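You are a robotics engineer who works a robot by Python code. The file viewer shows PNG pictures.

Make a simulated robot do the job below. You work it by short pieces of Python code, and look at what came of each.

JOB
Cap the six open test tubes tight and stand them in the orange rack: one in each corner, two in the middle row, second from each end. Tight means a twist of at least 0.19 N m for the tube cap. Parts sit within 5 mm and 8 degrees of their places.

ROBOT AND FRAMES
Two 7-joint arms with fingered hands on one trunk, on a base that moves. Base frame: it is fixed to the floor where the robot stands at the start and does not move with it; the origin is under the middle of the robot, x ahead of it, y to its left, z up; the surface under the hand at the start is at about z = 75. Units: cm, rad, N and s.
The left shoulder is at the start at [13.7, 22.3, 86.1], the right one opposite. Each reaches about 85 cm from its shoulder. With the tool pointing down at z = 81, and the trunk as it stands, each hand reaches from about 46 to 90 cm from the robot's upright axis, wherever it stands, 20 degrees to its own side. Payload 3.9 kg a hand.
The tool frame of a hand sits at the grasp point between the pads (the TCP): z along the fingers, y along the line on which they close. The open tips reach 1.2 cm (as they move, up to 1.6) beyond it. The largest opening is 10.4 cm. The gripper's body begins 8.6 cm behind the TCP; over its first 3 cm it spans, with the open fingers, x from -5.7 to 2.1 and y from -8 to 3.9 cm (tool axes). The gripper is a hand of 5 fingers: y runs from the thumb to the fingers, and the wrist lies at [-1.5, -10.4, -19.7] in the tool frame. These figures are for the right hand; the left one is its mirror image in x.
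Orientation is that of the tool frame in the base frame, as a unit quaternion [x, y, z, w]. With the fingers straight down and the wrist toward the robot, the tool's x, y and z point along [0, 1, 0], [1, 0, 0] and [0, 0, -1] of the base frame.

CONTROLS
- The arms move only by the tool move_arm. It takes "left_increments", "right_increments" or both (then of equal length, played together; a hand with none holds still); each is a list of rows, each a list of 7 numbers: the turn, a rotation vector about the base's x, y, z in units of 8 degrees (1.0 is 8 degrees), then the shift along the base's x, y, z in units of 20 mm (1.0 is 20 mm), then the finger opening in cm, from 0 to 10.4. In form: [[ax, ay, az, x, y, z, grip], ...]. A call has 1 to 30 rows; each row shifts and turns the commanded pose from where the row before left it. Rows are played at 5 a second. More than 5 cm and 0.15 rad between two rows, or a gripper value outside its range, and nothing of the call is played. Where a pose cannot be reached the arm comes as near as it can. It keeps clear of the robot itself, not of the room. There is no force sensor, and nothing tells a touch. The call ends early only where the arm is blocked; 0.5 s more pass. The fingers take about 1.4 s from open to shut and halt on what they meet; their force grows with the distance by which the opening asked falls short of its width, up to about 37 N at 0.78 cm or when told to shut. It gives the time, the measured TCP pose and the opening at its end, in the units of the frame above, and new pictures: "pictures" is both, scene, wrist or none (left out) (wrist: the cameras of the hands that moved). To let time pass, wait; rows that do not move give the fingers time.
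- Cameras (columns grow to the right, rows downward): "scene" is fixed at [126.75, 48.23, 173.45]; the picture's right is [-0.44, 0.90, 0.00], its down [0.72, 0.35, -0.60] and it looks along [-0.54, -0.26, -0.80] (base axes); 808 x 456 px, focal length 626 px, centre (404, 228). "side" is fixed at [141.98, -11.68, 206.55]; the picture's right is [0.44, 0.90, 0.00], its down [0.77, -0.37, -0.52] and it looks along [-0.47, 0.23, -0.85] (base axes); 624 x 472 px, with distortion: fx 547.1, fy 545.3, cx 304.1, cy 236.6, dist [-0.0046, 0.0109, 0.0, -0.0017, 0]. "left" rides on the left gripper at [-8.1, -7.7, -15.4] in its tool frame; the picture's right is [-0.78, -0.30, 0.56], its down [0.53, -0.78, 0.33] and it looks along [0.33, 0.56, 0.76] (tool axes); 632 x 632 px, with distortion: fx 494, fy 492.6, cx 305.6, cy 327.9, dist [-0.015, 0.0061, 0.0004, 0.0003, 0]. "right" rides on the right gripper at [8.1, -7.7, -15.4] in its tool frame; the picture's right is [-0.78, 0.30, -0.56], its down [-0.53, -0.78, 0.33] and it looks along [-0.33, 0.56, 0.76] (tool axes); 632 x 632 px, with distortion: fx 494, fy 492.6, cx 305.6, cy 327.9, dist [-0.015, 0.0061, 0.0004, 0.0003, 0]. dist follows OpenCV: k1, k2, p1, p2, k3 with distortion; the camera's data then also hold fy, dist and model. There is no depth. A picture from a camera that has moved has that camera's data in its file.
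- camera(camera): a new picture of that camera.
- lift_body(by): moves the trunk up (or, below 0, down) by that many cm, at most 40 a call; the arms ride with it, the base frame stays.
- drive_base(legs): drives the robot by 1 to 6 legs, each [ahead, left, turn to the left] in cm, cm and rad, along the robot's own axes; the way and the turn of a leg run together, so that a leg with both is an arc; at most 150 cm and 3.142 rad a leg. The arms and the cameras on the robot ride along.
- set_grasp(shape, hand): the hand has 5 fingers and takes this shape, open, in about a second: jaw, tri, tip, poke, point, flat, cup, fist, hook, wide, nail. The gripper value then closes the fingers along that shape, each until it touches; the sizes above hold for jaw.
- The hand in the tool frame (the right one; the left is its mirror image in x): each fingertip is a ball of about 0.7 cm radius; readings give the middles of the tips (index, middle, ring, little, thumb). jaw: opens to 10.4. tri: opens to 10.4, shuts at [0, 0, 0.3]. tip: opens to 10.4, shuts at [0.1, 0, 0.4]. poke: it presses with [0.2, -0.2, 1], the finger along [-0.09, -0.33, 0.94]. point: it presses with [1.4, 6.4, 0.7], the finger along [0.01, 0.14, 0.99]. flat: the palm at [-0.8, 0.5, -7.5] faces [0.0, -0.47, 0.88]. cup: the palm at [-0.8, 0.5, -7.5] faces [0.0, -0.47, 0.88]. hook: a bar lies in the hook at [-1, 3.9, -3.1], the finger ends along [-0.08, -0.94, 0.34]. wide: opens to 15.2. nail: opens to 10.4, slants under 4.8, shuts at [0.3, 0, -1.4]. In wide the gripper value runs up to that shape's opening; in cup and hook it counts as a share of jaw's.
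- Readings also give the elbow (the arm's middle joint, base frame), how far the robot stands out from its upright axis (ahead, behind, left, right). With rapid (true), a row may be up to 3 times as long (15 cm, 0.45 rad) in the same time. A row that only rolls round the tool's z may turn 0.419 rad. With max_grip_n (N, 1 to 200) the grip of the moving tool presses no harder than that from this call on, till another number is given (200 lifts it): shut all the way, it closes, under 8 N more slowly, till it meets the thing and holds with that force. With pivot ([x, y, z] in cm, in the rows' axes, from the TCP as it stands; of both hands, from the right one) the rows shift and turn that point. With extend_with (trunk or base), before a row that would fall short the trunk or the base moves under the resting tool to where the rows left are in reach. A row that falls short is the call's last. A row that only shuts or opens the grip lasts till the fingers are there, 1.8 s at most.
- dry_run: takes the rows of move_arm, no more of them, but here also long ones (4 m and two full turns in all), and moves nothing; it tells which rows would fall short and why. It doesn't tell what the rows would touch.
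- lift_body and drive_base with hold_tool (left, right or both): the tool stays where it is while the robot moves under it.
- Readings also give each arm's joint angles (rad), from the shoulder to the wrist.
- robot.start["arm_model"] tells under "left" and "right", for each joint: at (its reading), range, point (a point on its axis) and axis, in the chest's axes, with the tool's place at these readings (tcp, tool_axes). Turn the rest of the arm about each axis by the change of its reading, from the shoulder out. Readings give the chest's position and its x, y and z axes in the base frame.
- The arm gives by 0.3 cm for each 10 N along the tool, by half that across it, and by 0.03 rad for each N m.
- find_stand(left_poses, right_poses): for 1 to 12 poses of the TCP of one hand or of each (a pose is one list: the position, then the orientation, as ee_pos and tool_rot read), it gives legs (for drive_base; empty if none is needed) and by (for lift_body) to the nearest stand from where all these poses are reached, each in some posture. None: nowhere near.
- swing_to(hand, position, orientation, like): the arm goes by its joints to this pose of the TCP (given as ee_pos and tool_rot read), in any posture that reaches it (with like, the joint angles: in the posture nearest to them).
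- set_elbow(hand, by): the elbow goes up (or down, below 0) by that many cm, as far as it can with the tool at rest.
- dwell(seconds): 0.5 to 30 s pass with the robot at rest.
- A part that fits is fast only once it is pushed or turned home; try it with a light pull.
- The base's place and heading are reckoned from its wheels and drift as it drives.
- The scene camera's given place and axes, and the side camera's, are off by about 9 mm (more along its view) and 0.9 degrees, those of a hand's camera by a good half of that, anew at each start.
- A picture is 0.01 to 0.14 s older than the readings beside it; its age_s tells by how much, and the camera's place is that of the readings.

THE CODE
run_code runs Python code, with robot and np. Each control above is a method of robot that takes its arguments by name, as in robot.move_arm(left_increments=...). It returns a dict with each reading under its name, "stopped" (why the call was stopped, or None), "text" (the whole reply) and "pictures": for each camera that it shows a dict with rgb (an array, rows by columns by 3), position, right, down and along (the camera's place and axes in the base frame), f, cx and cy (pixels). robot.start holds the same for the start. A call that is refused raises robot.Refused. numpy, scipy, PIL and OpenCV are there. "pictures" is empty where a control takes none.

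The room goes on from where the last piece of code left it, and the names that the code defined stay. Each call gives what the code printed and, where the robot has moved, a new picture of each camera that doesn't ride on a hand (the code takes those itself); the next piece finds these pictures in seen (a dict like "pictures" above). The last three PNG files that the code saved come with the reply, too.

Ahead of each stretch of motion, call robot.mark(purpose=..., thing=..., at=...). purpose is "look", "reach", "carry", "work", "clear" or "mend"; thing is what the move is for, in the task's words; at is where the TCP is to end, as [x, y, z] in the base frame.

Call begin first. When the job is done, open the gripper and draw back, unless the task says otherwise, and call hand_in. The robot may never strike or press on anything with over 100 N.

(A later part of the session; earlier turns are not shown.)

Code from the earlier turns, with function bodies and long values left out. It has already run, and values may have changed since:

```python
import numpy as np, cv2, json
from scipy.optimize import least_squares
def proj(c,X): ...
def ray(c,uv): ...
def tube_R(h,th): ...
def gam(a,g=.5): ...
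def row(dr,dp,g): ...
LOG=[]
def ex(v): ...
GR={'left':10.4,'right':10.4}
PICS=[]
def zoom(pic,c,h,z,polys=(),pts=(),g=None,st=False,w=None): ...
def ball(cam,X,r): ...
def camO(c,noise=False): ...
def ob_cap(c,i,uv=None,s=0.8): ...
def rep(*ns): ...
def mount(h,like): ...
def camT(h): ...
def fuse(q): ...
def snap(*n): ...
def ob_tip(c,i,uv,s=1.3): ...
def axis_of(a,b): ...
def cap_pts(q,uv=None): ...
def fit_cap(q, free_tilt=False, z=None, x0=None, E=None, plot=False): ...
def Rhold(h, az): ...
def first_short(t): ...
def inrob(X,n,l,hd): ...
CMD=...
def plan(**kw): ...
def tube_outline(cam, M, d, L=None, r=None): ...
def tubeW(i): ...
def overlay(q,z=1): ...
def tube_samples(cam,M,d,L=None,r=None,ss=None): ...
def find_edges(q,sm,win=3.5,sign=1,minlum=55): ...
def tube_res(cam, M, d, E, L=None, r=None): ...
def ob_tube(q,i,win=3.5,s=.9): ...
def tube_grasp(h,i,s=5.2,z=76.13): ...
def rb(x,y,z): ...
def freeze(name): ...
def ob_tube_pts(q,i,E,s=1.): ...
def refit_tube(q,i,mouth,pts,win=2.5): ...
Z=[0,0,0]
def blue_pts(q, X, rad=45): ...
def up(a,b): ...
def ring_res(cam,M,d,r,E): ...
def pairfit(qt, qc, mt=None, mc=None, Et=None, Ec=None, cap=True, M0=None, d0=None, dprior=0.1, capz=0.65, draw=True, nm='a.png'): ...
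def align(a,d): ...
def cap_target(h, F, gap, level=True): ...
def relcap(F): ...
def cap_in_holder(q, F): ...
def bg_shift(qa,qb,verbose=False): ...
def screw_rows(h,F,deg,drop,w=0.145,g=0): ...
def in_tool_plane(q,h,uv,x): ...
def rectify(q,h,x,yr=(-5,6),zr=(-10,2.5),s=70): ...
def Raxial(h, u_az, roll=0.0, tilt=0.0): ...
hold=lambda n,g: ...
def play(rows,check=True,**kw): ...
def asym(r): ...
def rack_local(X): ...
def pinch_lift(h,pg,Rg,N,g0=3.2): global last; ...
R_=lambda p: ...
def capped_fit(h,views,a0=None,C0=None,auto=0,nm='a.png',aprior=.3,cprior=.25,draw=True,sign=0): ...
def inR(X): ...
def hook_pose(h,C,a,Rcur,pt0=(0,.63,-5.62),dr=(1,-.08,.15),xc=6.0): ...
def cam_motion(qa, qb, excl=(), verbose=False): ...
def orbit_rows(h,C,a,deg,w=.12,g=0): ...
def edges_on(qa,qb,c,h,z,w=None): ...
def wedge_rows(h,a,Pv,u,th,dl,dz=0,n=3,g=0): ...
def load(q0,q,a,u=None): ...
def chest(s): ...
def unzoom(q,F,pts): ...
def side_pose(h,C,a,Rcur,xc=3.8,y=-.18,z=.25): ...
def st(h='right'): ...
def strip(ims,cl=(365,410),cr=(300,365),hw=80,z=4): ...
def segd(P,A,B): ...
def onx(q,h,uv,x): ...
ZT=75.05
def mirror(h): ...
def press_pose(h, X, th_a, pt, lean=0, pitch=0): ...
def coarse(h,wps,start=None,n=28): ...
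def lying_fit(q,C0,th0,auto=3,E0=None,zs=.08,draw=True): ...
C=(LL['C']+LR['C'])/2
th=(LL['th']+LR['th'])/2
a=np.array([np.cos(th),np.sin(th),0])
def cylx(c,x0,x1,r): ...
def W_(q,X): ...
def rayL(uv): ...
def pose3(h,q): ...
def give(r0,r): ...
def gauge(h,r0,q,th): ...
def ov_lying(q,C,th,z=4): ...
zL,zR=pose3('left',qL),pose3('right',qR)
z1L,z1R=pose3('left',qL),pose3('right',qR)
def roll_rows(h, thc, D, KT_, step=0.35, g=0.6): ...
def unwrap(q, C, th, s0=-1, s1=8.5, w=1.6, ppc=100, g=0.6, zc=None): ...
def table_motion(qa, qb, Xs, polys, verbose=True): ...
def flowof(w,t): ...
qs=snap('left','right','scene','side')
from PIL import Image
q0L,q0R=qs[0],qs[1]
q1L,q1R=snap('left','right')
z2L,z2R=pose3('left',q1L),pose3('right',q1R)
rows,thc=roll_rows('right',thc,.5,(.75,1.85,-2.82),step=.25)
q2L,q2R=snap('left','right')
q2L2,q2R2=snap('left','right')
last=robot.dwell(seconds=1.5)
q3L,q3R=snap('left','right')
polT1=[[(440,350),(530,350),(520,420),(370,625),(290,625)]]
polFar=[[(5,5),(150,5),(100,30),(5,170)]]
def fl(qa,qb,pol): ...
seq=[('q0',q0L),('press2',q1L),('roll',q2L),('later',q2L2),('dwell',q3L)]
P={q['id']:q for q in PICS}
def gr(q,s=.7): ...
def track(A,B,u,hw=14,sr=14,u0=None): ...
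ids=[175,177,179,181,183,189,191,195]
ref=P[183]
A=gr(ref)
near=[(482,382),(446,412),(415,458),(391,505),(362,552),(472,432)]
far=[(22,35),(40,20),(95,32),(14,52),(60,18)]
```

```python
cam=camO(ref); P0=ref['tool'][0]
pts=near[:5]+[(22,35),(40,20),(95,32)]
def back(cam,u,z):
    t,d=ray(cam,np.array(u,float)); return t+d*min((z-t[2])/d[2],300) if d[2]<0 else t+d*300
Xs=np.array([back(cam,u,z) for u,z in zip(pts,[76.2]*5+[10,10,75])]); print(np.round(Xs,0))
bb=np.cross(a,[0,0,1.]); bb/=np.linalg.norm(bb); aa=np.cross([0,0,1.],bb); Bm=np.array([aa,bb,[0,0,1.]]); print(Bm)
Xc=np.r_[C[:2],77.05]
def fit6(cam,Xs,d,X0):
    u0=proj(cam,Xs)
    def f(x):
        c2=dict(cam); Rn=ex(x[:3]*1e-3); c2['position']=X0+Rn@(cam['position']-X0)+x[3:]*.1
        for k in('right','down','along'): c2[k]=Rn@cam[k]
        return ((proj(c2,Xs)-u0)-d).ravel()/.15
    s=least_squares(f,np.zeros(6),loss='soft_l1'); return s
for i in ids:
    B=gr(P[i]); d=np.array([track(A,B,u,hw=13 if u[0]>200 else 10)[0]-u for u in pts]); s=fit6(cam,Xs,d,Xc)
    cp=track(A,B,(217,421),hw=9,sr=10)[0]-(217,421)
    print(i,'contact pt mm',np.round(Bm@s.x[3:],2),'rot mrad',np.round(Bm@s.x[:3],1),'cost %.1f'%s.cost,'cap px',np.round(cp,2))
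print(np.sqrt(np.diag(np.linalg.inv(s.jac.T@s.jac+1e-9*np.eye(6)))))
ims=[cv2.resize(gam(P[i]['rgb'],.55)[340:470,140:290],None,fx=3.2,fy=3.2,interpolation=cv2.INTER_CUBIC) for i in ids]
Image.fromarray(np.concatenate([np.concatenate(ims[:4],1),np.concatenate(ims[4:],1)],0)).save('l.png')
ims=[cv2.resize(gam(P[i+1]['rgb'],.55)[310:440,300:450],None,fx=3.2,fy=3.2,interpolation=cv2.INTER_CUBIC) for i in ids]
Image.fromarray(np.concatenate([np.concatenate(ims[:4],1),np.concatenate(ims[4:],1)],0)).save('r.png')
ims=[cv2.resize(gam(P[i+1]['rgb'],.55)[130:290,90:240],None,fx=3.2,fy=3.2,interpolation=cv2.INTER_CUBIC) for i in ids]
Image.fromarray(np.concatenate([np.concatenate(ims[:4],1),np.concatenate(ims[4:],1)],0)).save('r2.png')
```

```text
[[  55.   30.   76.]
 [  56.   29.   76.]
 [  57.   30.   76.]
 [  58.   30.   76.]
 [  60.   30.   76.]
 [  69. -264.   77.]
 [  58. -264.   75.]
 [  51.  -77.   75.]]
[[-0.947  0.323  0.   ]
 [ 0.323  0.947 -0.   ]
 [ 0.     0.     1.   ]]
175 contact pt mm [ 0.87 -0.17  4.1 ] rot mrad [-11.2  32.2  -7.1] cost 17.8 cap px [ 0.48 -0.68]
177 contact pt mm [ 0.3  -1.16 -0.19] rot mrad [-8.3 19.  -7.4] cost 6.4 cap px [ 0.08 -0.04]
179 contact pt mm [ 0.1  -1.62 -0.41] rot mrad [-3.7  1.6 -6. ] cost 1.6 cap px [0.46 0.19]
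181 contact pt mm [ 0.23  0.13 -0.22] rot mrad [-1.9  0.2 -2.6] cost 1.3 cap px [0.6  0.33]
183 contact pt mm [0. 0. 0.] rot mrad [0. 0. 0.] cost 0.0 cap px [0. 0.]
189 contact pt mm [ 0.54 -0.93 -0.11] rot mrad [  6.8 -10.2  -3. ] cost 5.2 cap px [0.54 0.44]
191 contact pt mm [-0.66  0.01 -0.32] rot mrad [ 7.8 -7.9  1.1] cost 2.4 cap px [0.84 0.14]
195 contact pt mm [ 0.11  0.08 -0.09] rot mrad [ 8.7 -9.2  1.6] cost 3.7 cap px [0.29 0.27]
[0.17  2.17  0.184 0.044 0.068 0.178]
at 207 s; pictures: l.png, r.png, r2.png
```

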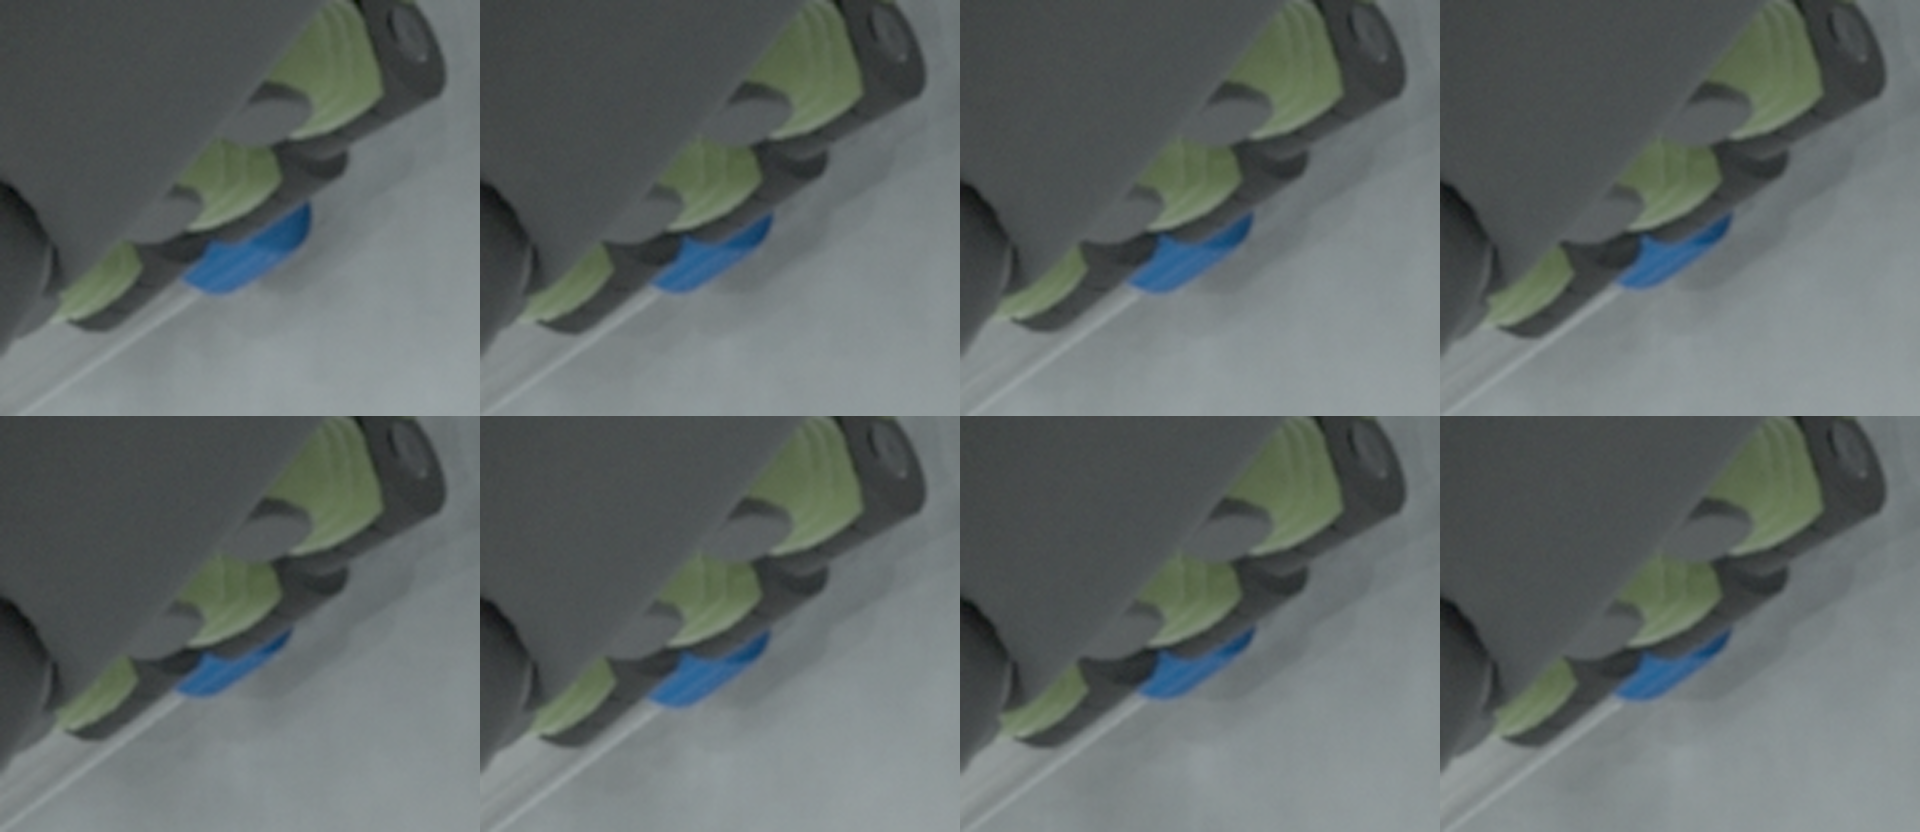

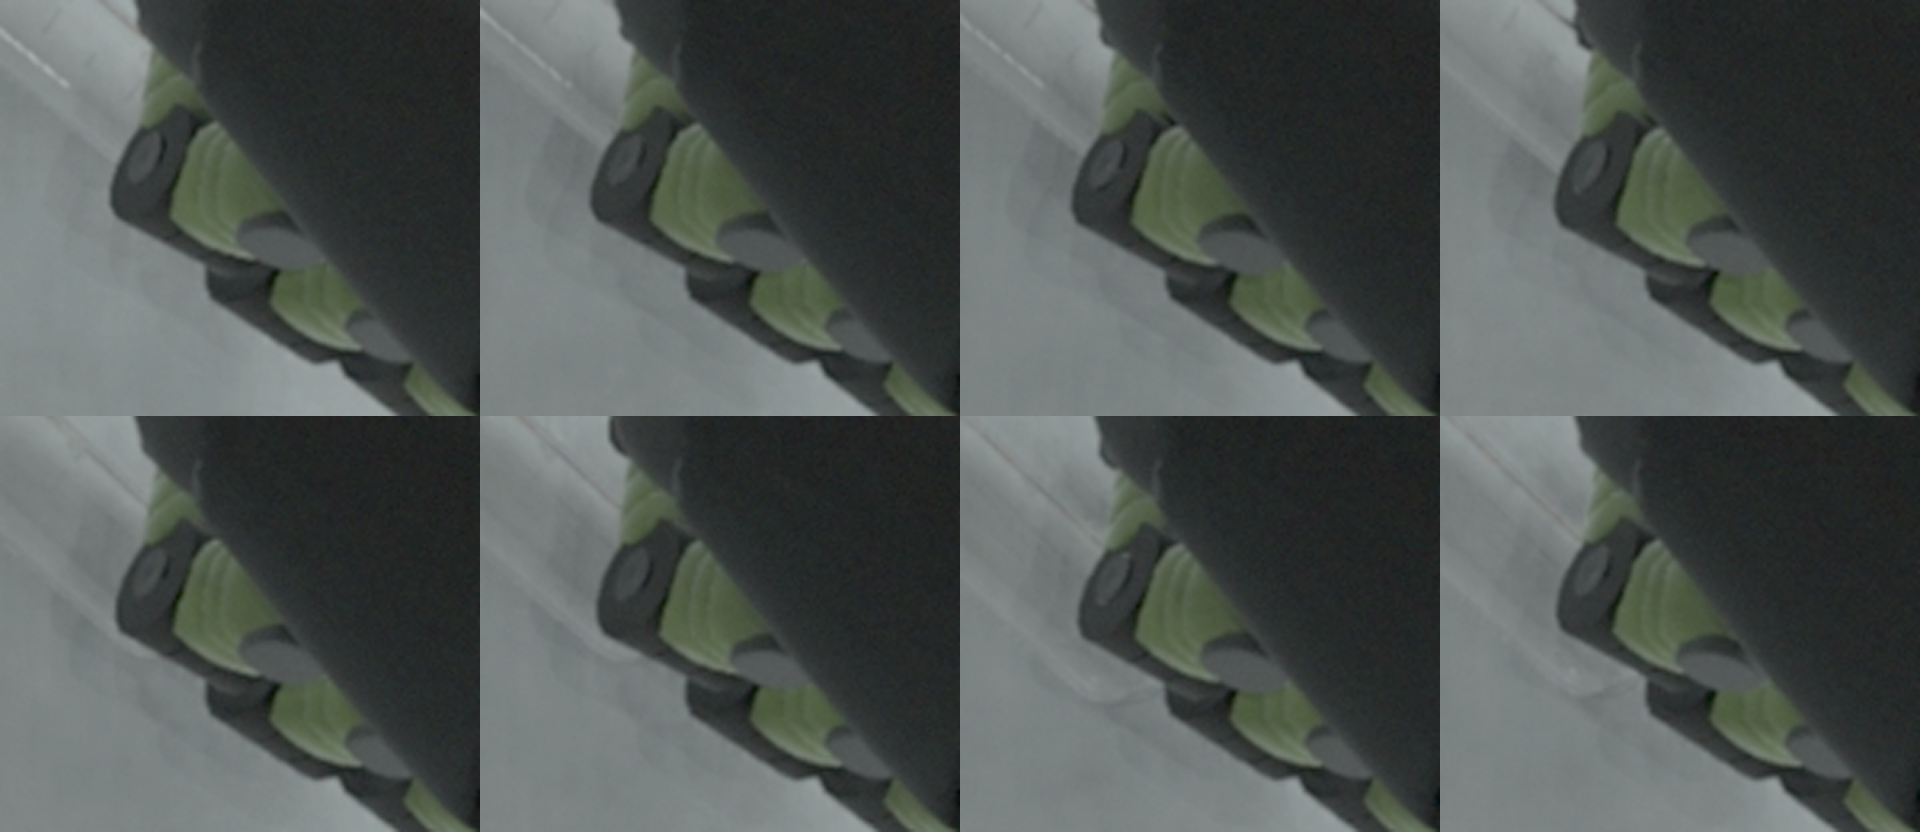

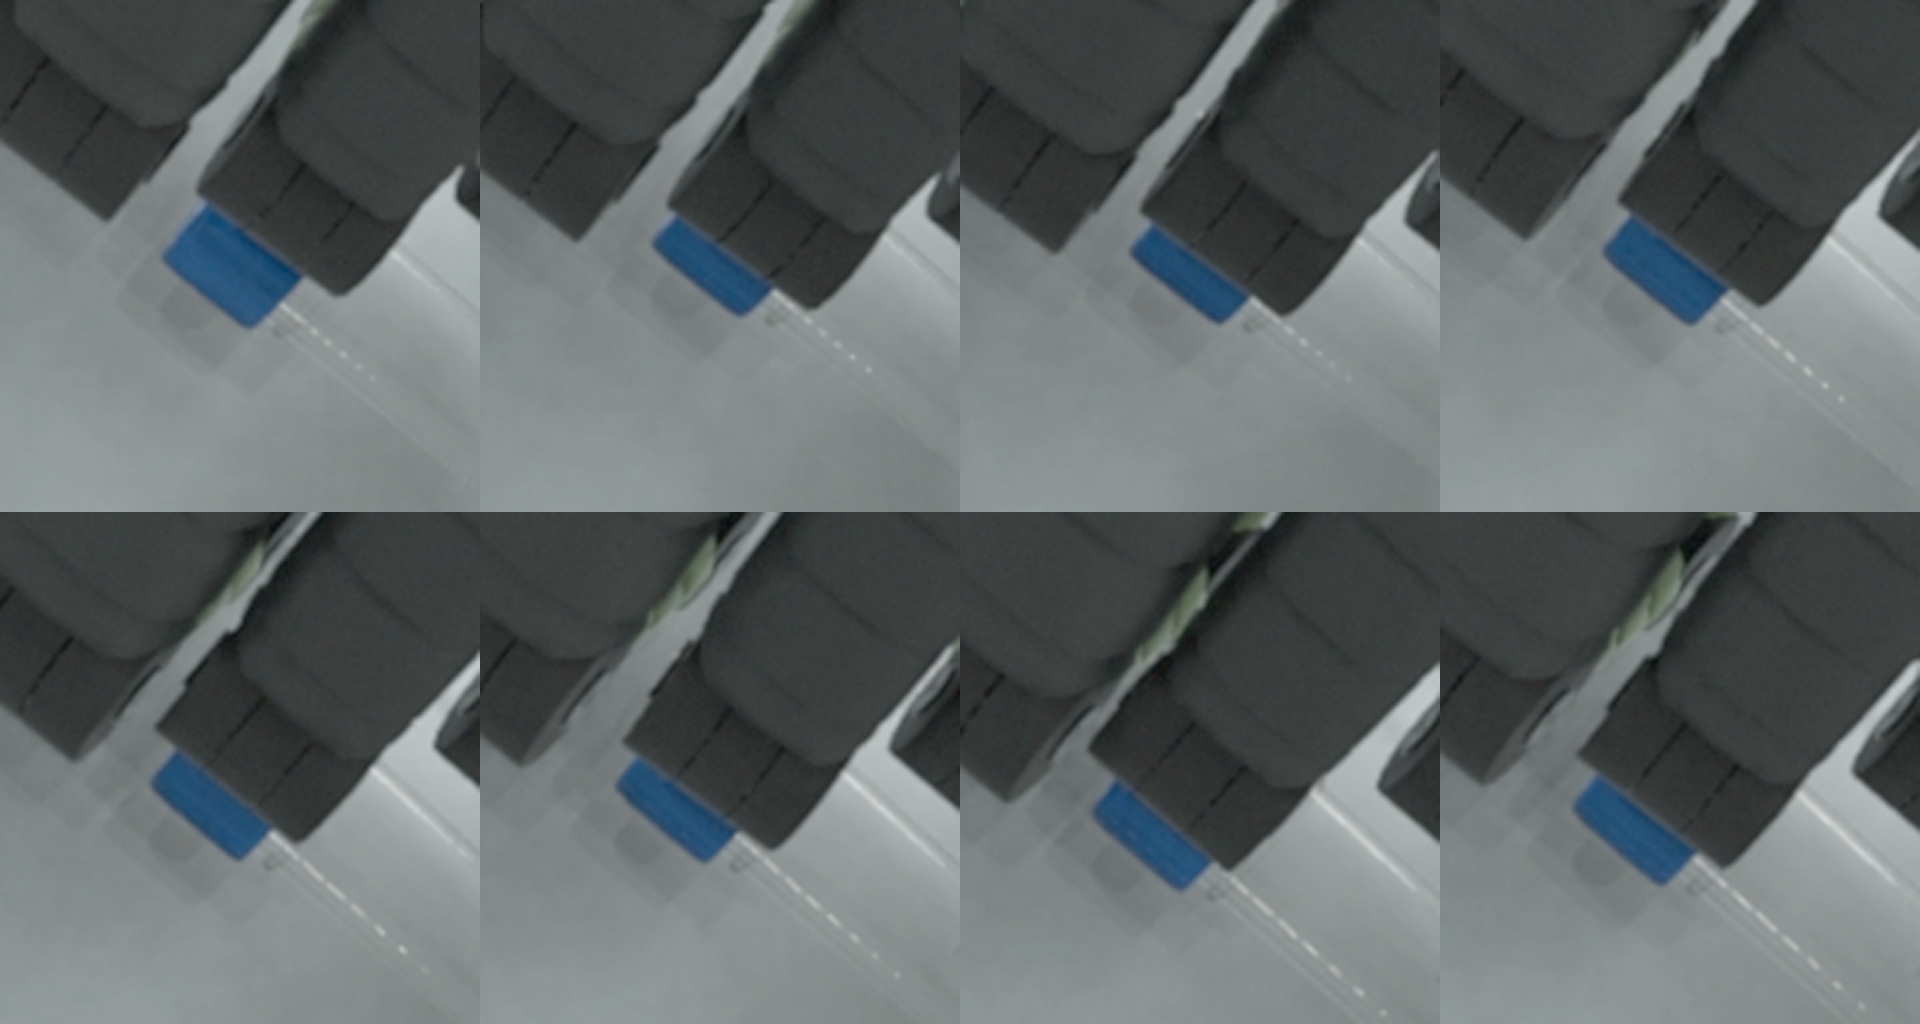

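```python
p,Rm=CMD['right']; R0=tube_R('right',th)
pt=np.r_[(C-aa*9.2)[:2],79.6]
robot.mark(purpose='clear',thing='test tube (lift the knuckle off to change to the fingertips)',at=[float(v) for v in pt])
rows,S=plan(v=1.6,right=[(p+[0,0,2.6]-bb*.3,Rm,.6),(pt,R0,.6)])
play(rows)
qaL,qaR=snap('left','right')
last=robot.set_grasp(shape='tri',hand='right'); GR['right']=10.4
qbL,qbR=snap('left','right')
print(last['right_fingertips'],last['right_grip_width'],last['right_ee_pos'])
def lg(q,name=''):
    B=gr(q); d=np.array([track(A,B,u,hw=13 if u[0]>200 else 10)[0]-u for u in pts]); s=fit6(cam,Xs,d,Xc)
    print(name,'left contact pt mm',np.round(Bm@s.x[3:],2),'rot mrad',np.round(Bm@s.x[:3],1),'cost %.1f'%s.cost, q['state']['chest position'])
lg(qaL,'lifted'); lg(qbL,'tri')
Image.fromarray(np.concatenate([unwrap(q,C,th,s1=10) for q in (q3R,qaR,qbR)],0)).resize((1650,1440)).save('u.png')
Image.fromarray(np.concatenate([gam(qbL['rgb'],.7),gam(qbR['rgb'],.7)],1)).resize((1896,948),Image.LANCZOS).save('h.png')
```

```text
right err [-0.05  -0.002  0.19 ] [-0.006  0.001  0.001]
[[0.83, 5.48, 0.27], [-0.89, 5.3, 0.43], [-2.43, -0.69, -5.5], [-3.67, -0.81, -6.12], [0.82, -5.46, 0.44]] 9.41 [70.71, 18.37, 79.78]
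lifted left contact pt mm [-0.04 -2.39 -0.37] rot mrad [ 6.4 -7.8 -7.3] cost 5.9 [26.95, 9.73, 121.07]
tri left contact pt mm [-0.21 -2.37 -0.45] rot mrad [ 6.2 -8.  -7.5] cost 3.6 [26.95, 9.73, 121.07]
at 210 s; pictures: scene, side, u.png, h.png
```

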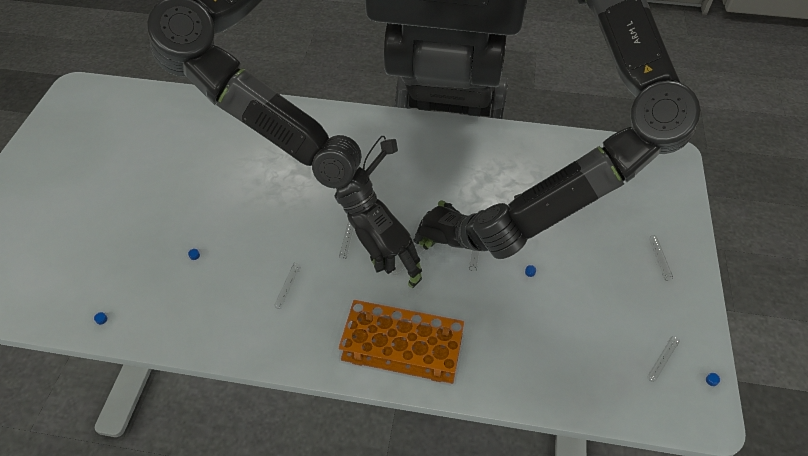

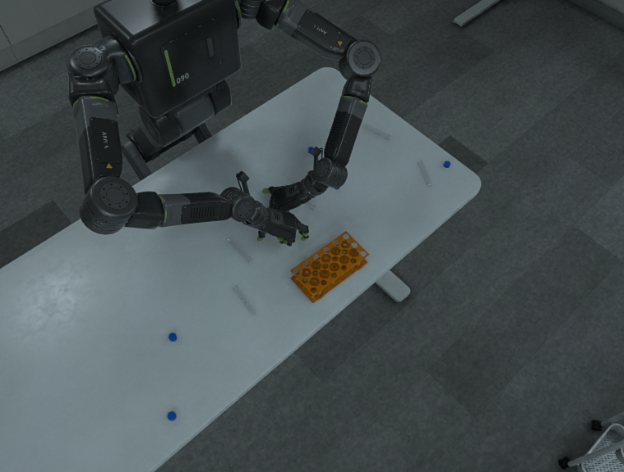

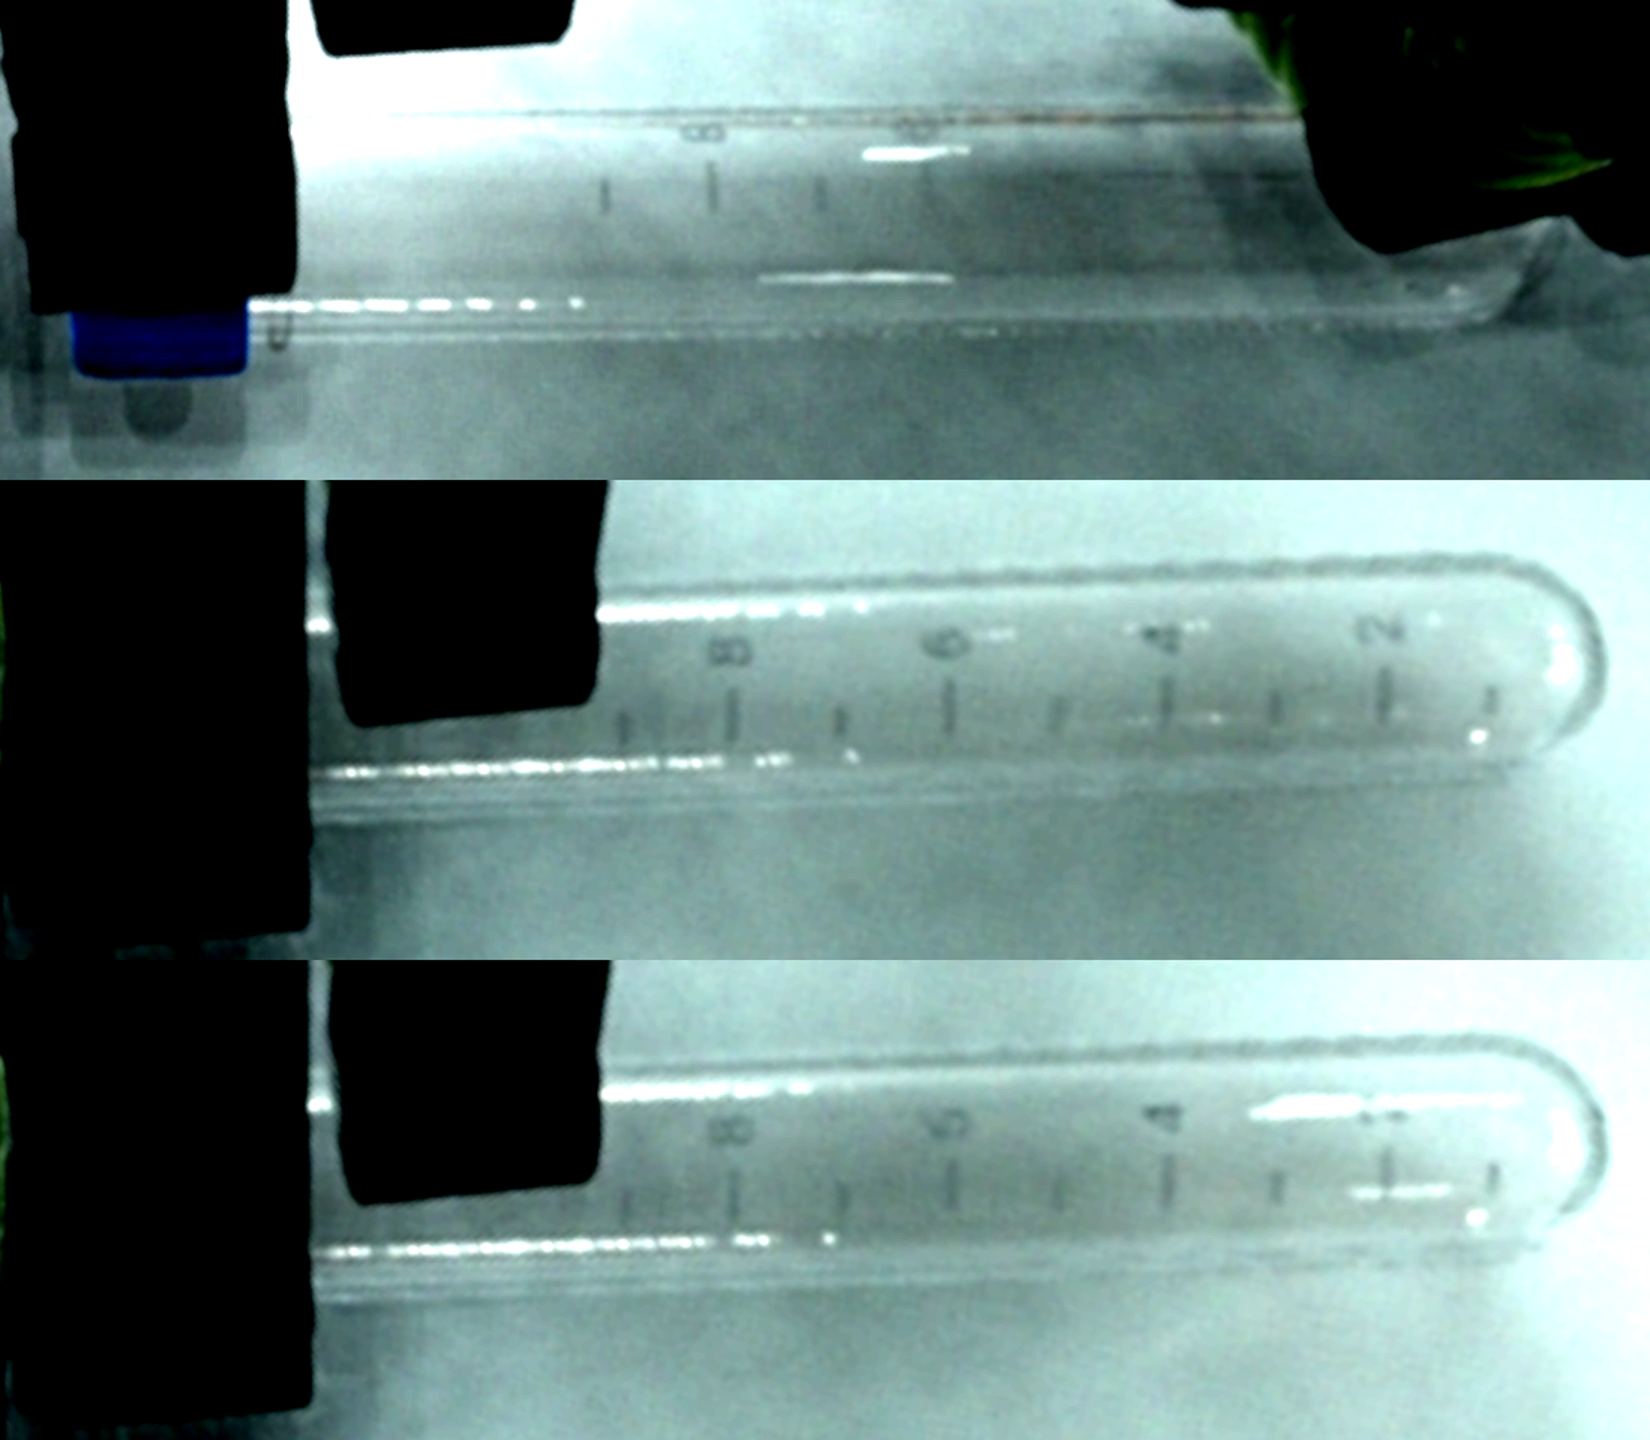

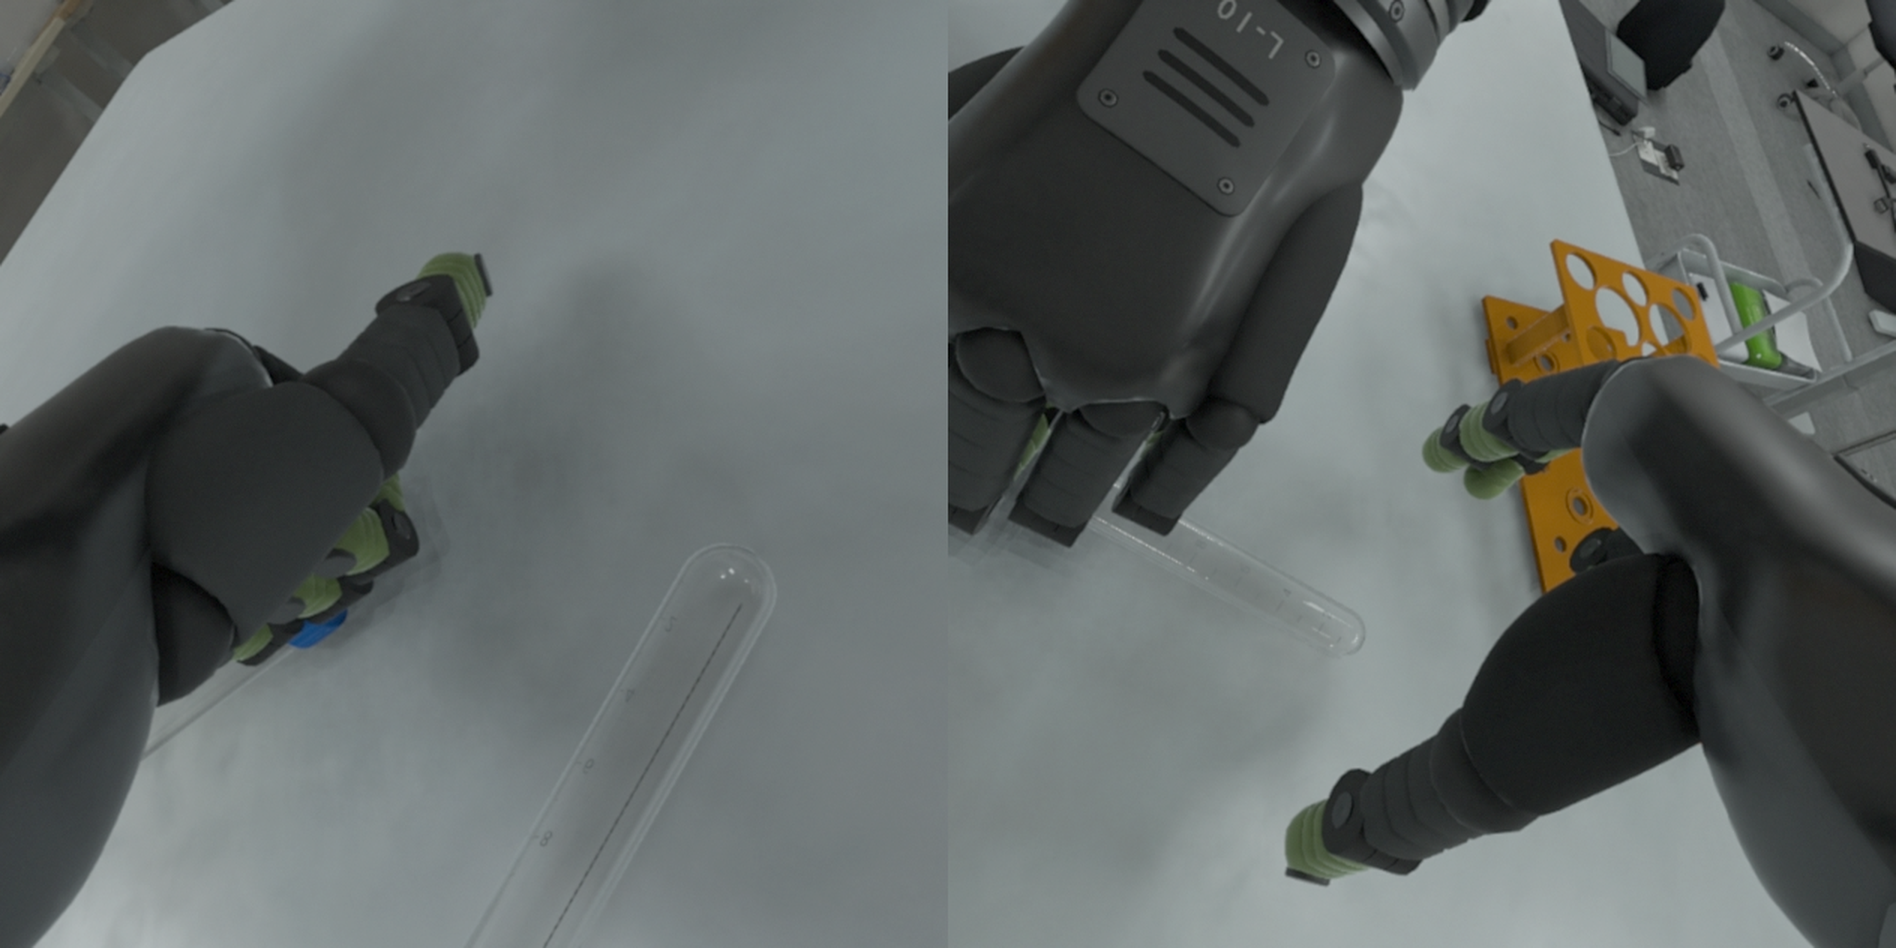

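```python
th2=th+np.radians(1.6); a2=np.array([np.cos(th2),np.sin(th2),0]); b2=np.cross(a2,[0,0,1.])
Xt=C-aa*7.4+bb*.31; Xt[2]=ZT+1.65
R1=tube_R('right',th2)@ex(np.array([np.radians(5),0,0]))
pt=Xt-b2*.15-R1@np.array([0,.7,.4])+[0,0,.7+.55]
print(pt)
robot.mark(purpose='reach',thing='test tube (to roll it tight under the fingertips)',at=[float(v) for v in pt])
rows,S=plan(v=.45,right=[(pt,R1,0)]); print(len(rows['right']))
rows['right']=[r[:6]+[0.] for r in rows['right']]+[row(Z,Z,0)]
play(rows,free=False)
qcL,qcR=snap('left','right'); print(last['time'],last['right_fingertips'],last['right_grip_width'],last['right_ee_pos'],CMD['right'][0])
lg(qcL,'hover')
Image.fromarray(unwrap(qcR,C,th,s1=10)).resize((1650,480)).save('u.png')
Image.fromarray(np.concatenate([gam(qcL['rgb'],.7),gam(qcR['rgb'],.7)],1)).resize((1896,948),Image.LANCZOS).save('h.png')
```

```text
[68.936 18.461 78.409]
6
   right err [-0.056  0.019 -0.019] [0.004 0.    0.001]
212.0 [[0.93, 2.6, 0.3], [-0.89, 3.07, 0.46], [-2.5, -0.71, -5.56], [-3.73, -0.79, -6.23], [0.07, -2.98, 0.37]] 4.56 [68.88, 18.48, 78.39] [68.936 18.461 78.409]
hover left contact pt mm [-0.32 -2.41 -0.37] rot mrad [ 6.8 -7.5 -7. ] cost 4.7 [26.95, 9.74, 121.07]
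at 212 s; pictures: scene, side, u.png, h.png
```

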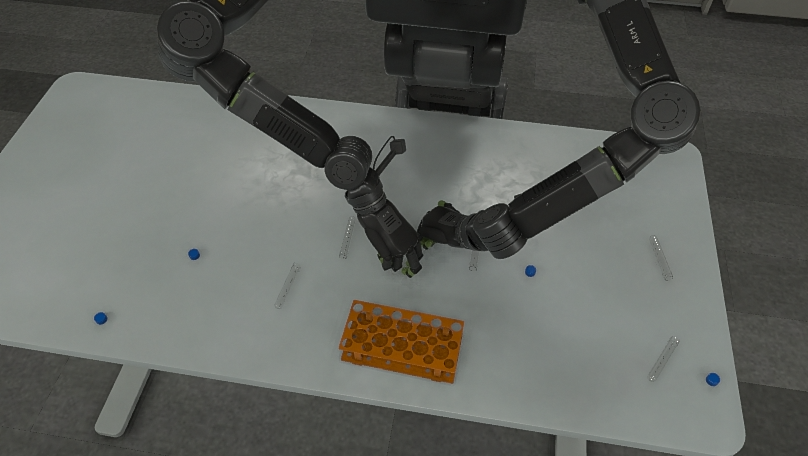

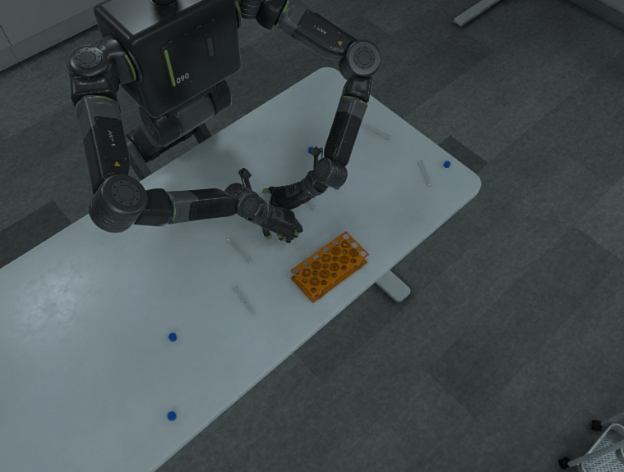

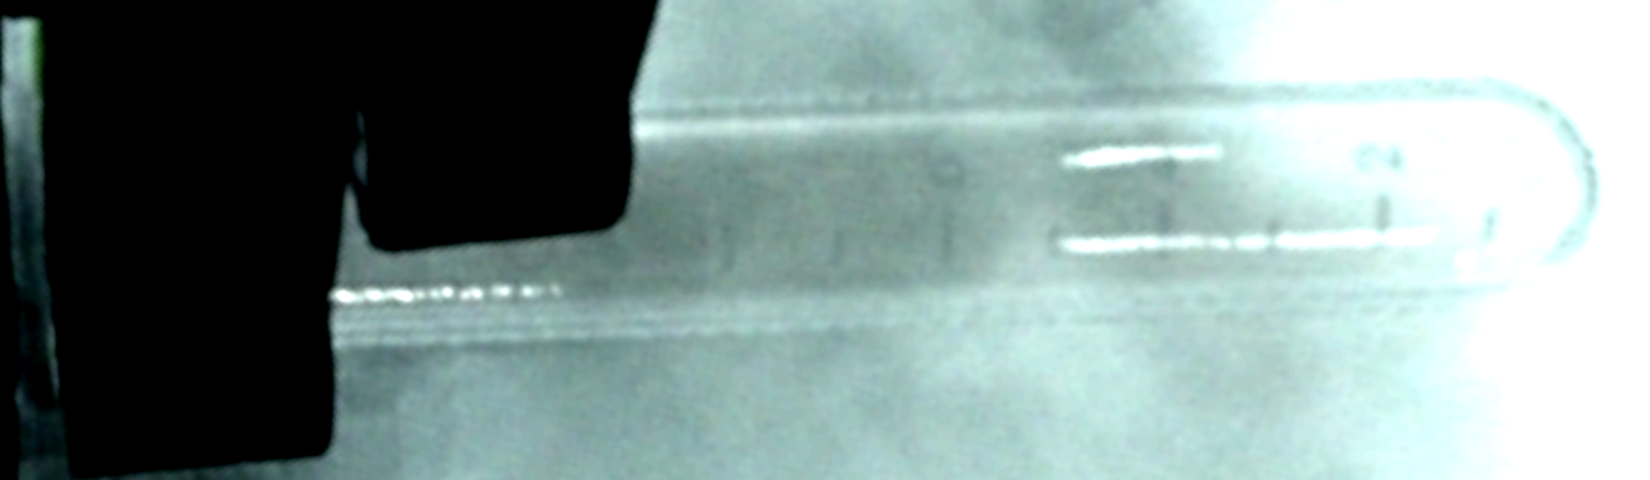

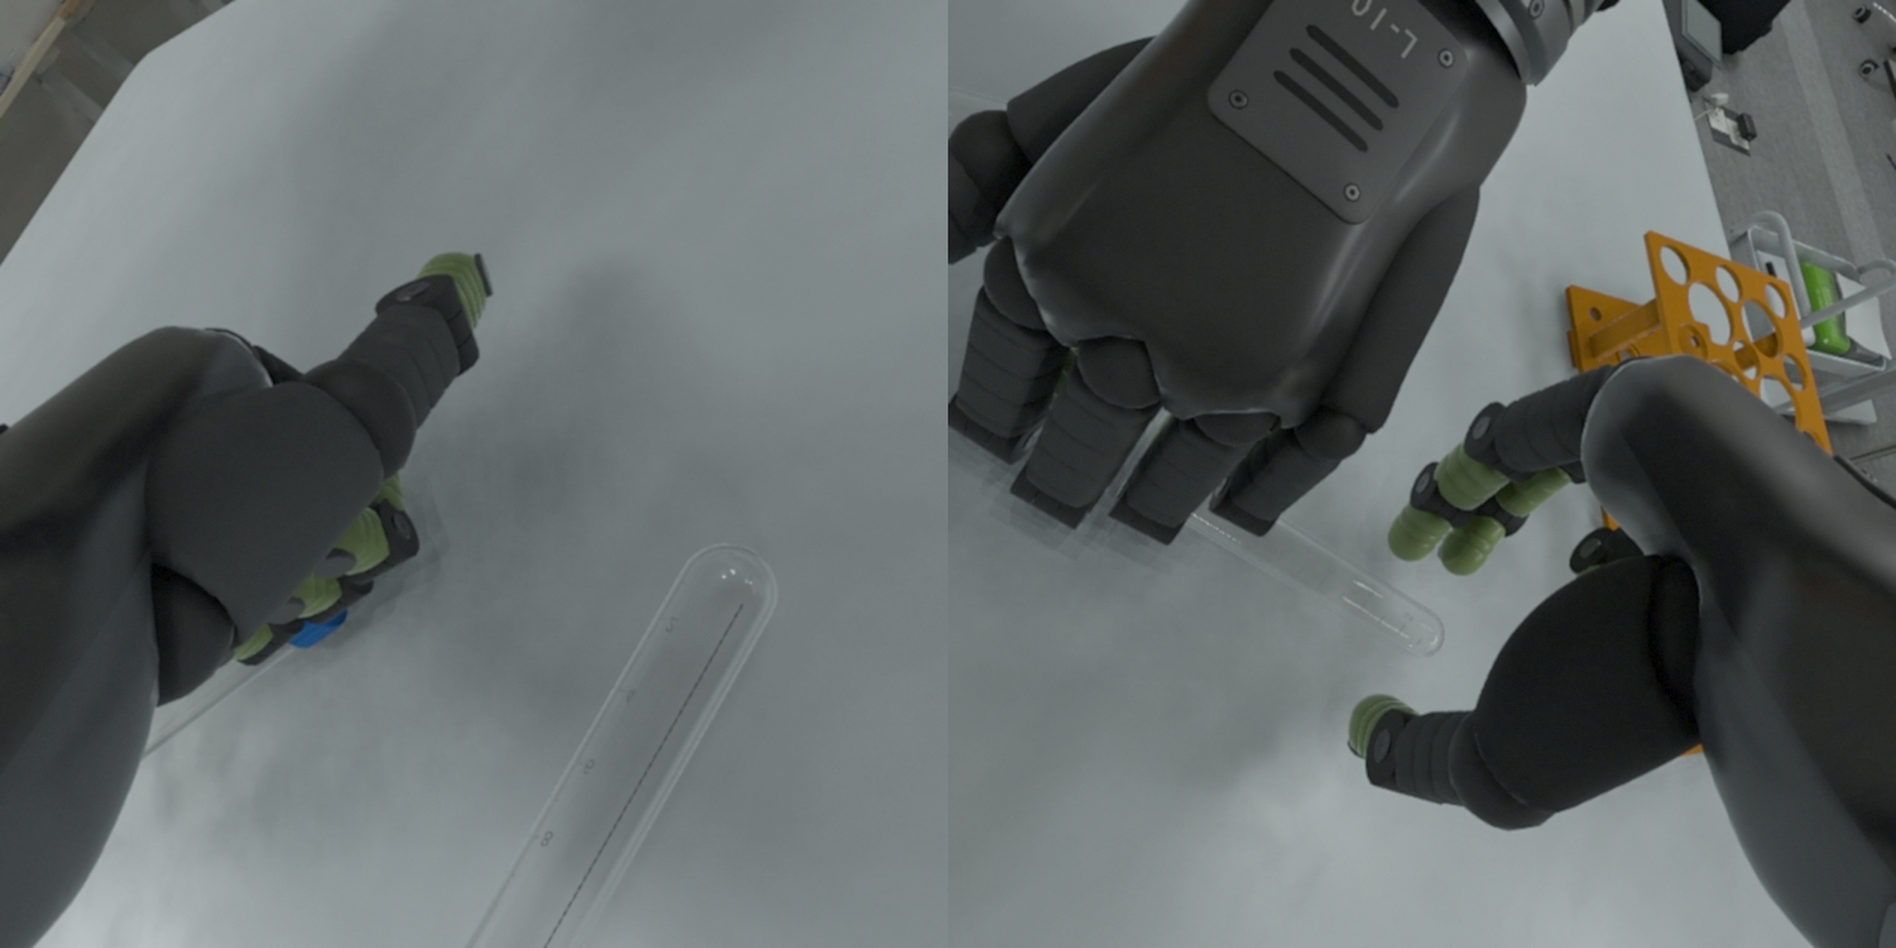

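```python
qcL,qcR=snap('left','right'); s=qcR['state']; print(s['time'],s['right_fingertips'],s['right_grip_width'],s['right_ee_pos'])
if s['right_grip_width']>.5:
    play({'right':[row(Z,Z,0)]},free=False,max_grip_n=200)
    qcL,qcR=snap('left','right'); s=qcR['state']; print(s['time'],s['right_fingertips'],s['right_grip_width'],s['right_ee_pos'])
Image.fromarray(unwrap(qcR,C,th,s1=10)).resize((1650,480)).save('u.png')
Image.fromarray(cv2.resize(gam(qcR['rgb'],.6)[250:550,130:430],None,fx=4,fy=4,interpolation=cv2.INTER_CUBIC)).save('h.png')
```

```text
212.0 [[0.93, 2.6, 0.3], [-0.89, 3.07, 0.46], [-2.5, -0.71, -5.56], [-3.73, -0.79, -6.23], [0.07, -2.98, 0.37]] 4.56 [68.88, 18.48, 78.39]
   right err [-0.036 -0.011 -0.049] [0.005 0.002 0.001]
214.3 [[0.87, 0.38, 0.41], [-0.87, 0.35, 0.41], [-2.5, -0.71, -5.56], [-3.73, -0.79, -6.23], [0.01, -0.72, 0.32]] 0.0 [68.9, 18.45, 78.36]
at 214 s; pictures: scene, side, u.png, h.png
```

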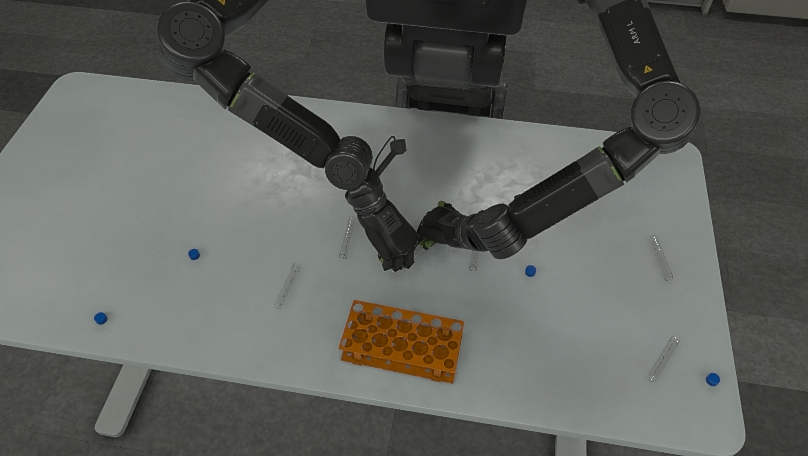

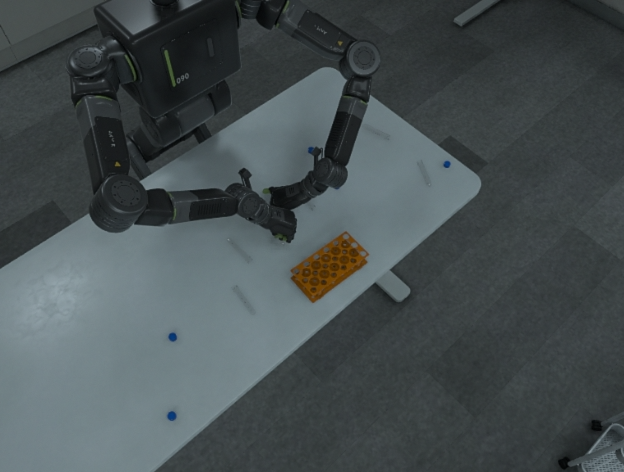

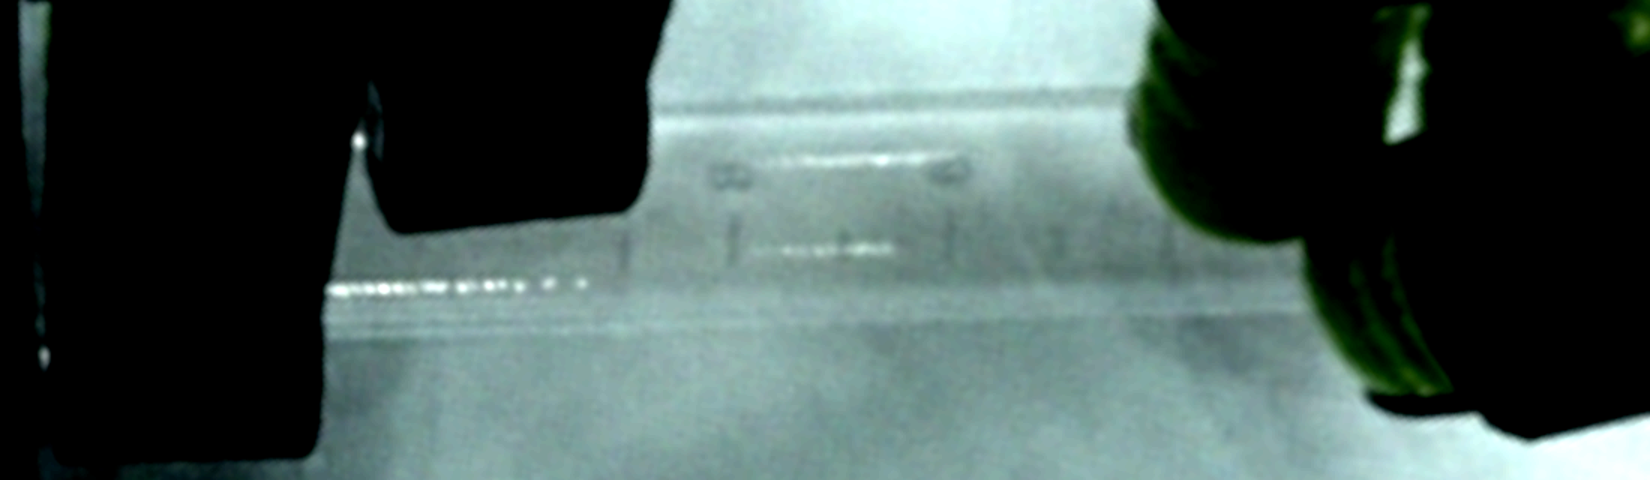

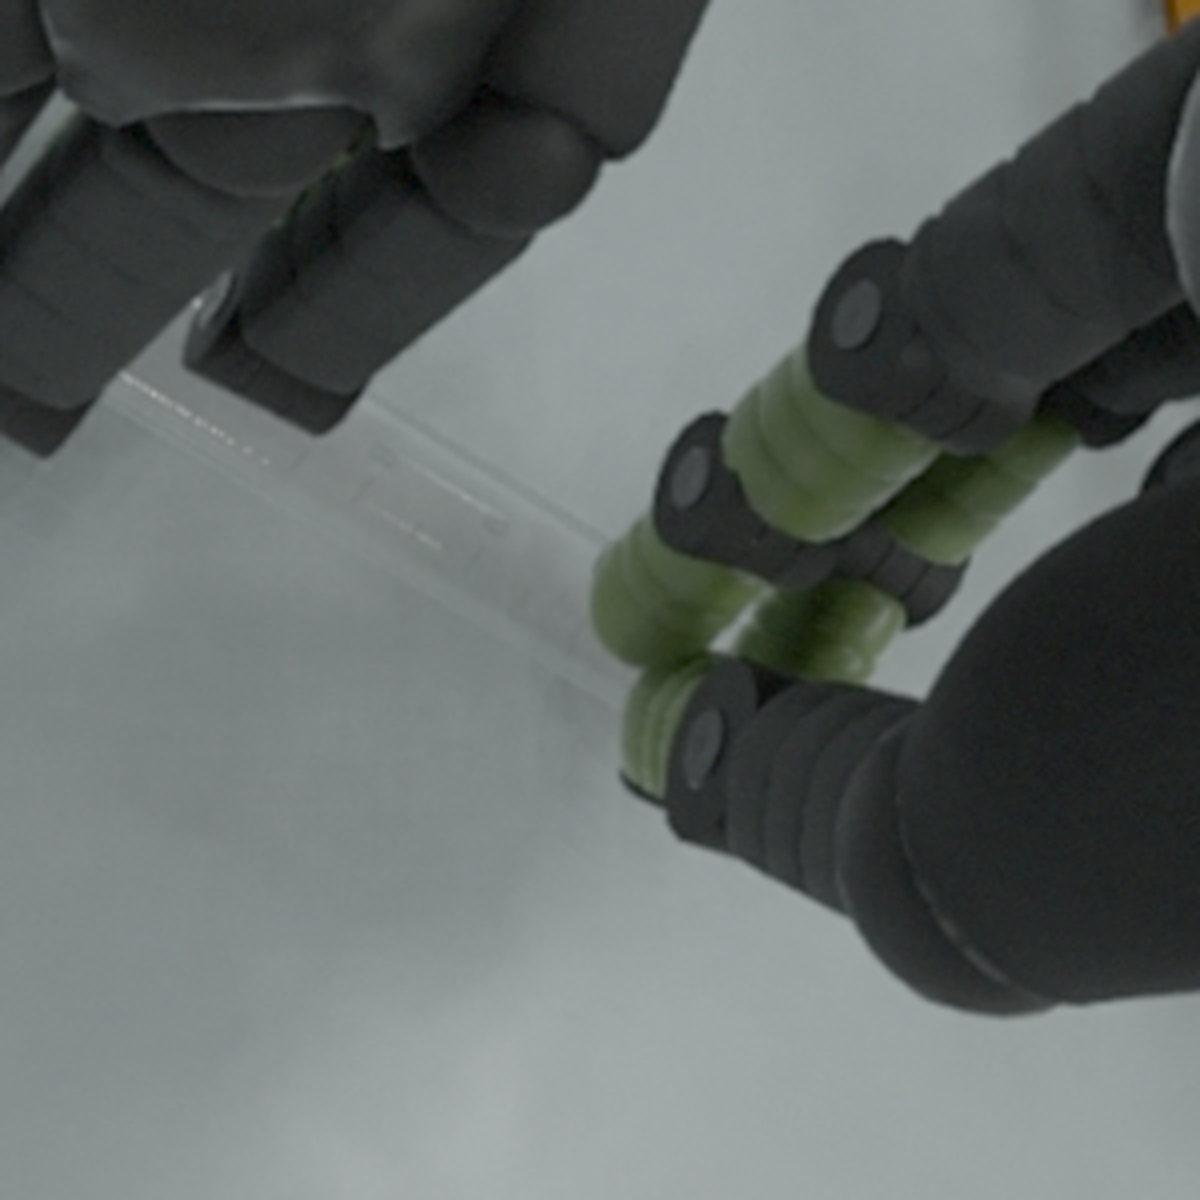

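```python
cq=camO(qcR); pT,RT=qcR['tool']
def ontoolx(u,x):
    t,d=ray(cq,np.array(u,float)); t=RT.T@(t-pT); d=RT.T@d; return t+d*(x-t[0])/d[0]
for n,u,x in[('DIP',(302.5,369.5),1.6),('PIP',(344.3,328.3),1.65),('thumb IP',(306.3,435.5),.8),('thumb nail',(286,444),.3)]: print(n,np.round(ontoolx(u,x),2))
tips=np.array(qcR['state']['right_fingertips'])
im=zoom(qcR,np.array([305,400.]),70,8,[ball(cq,pT+RT@t,.7) for t in tips[[0,1,4]]],[],g=.6)
Image.fromarray(im).save('h.png')
Image.fromarray(cv2.resize(gam(P[184]['rgb'],.45)[340:430,315:405],None,fx=10,fy=10,interpolation=cv2.INTER_CUBIC)).save('n.png')
```

```text
DIP [ 1.6   0.95 -1.01]
PIP [ 1.65  1.99 -3.22]
thumb IP [ 0.8  -1.53 -1.46]
thumb nail [ 0.3  -1.23  0.83]
at 214 s; pictures: h.png, n.png
```

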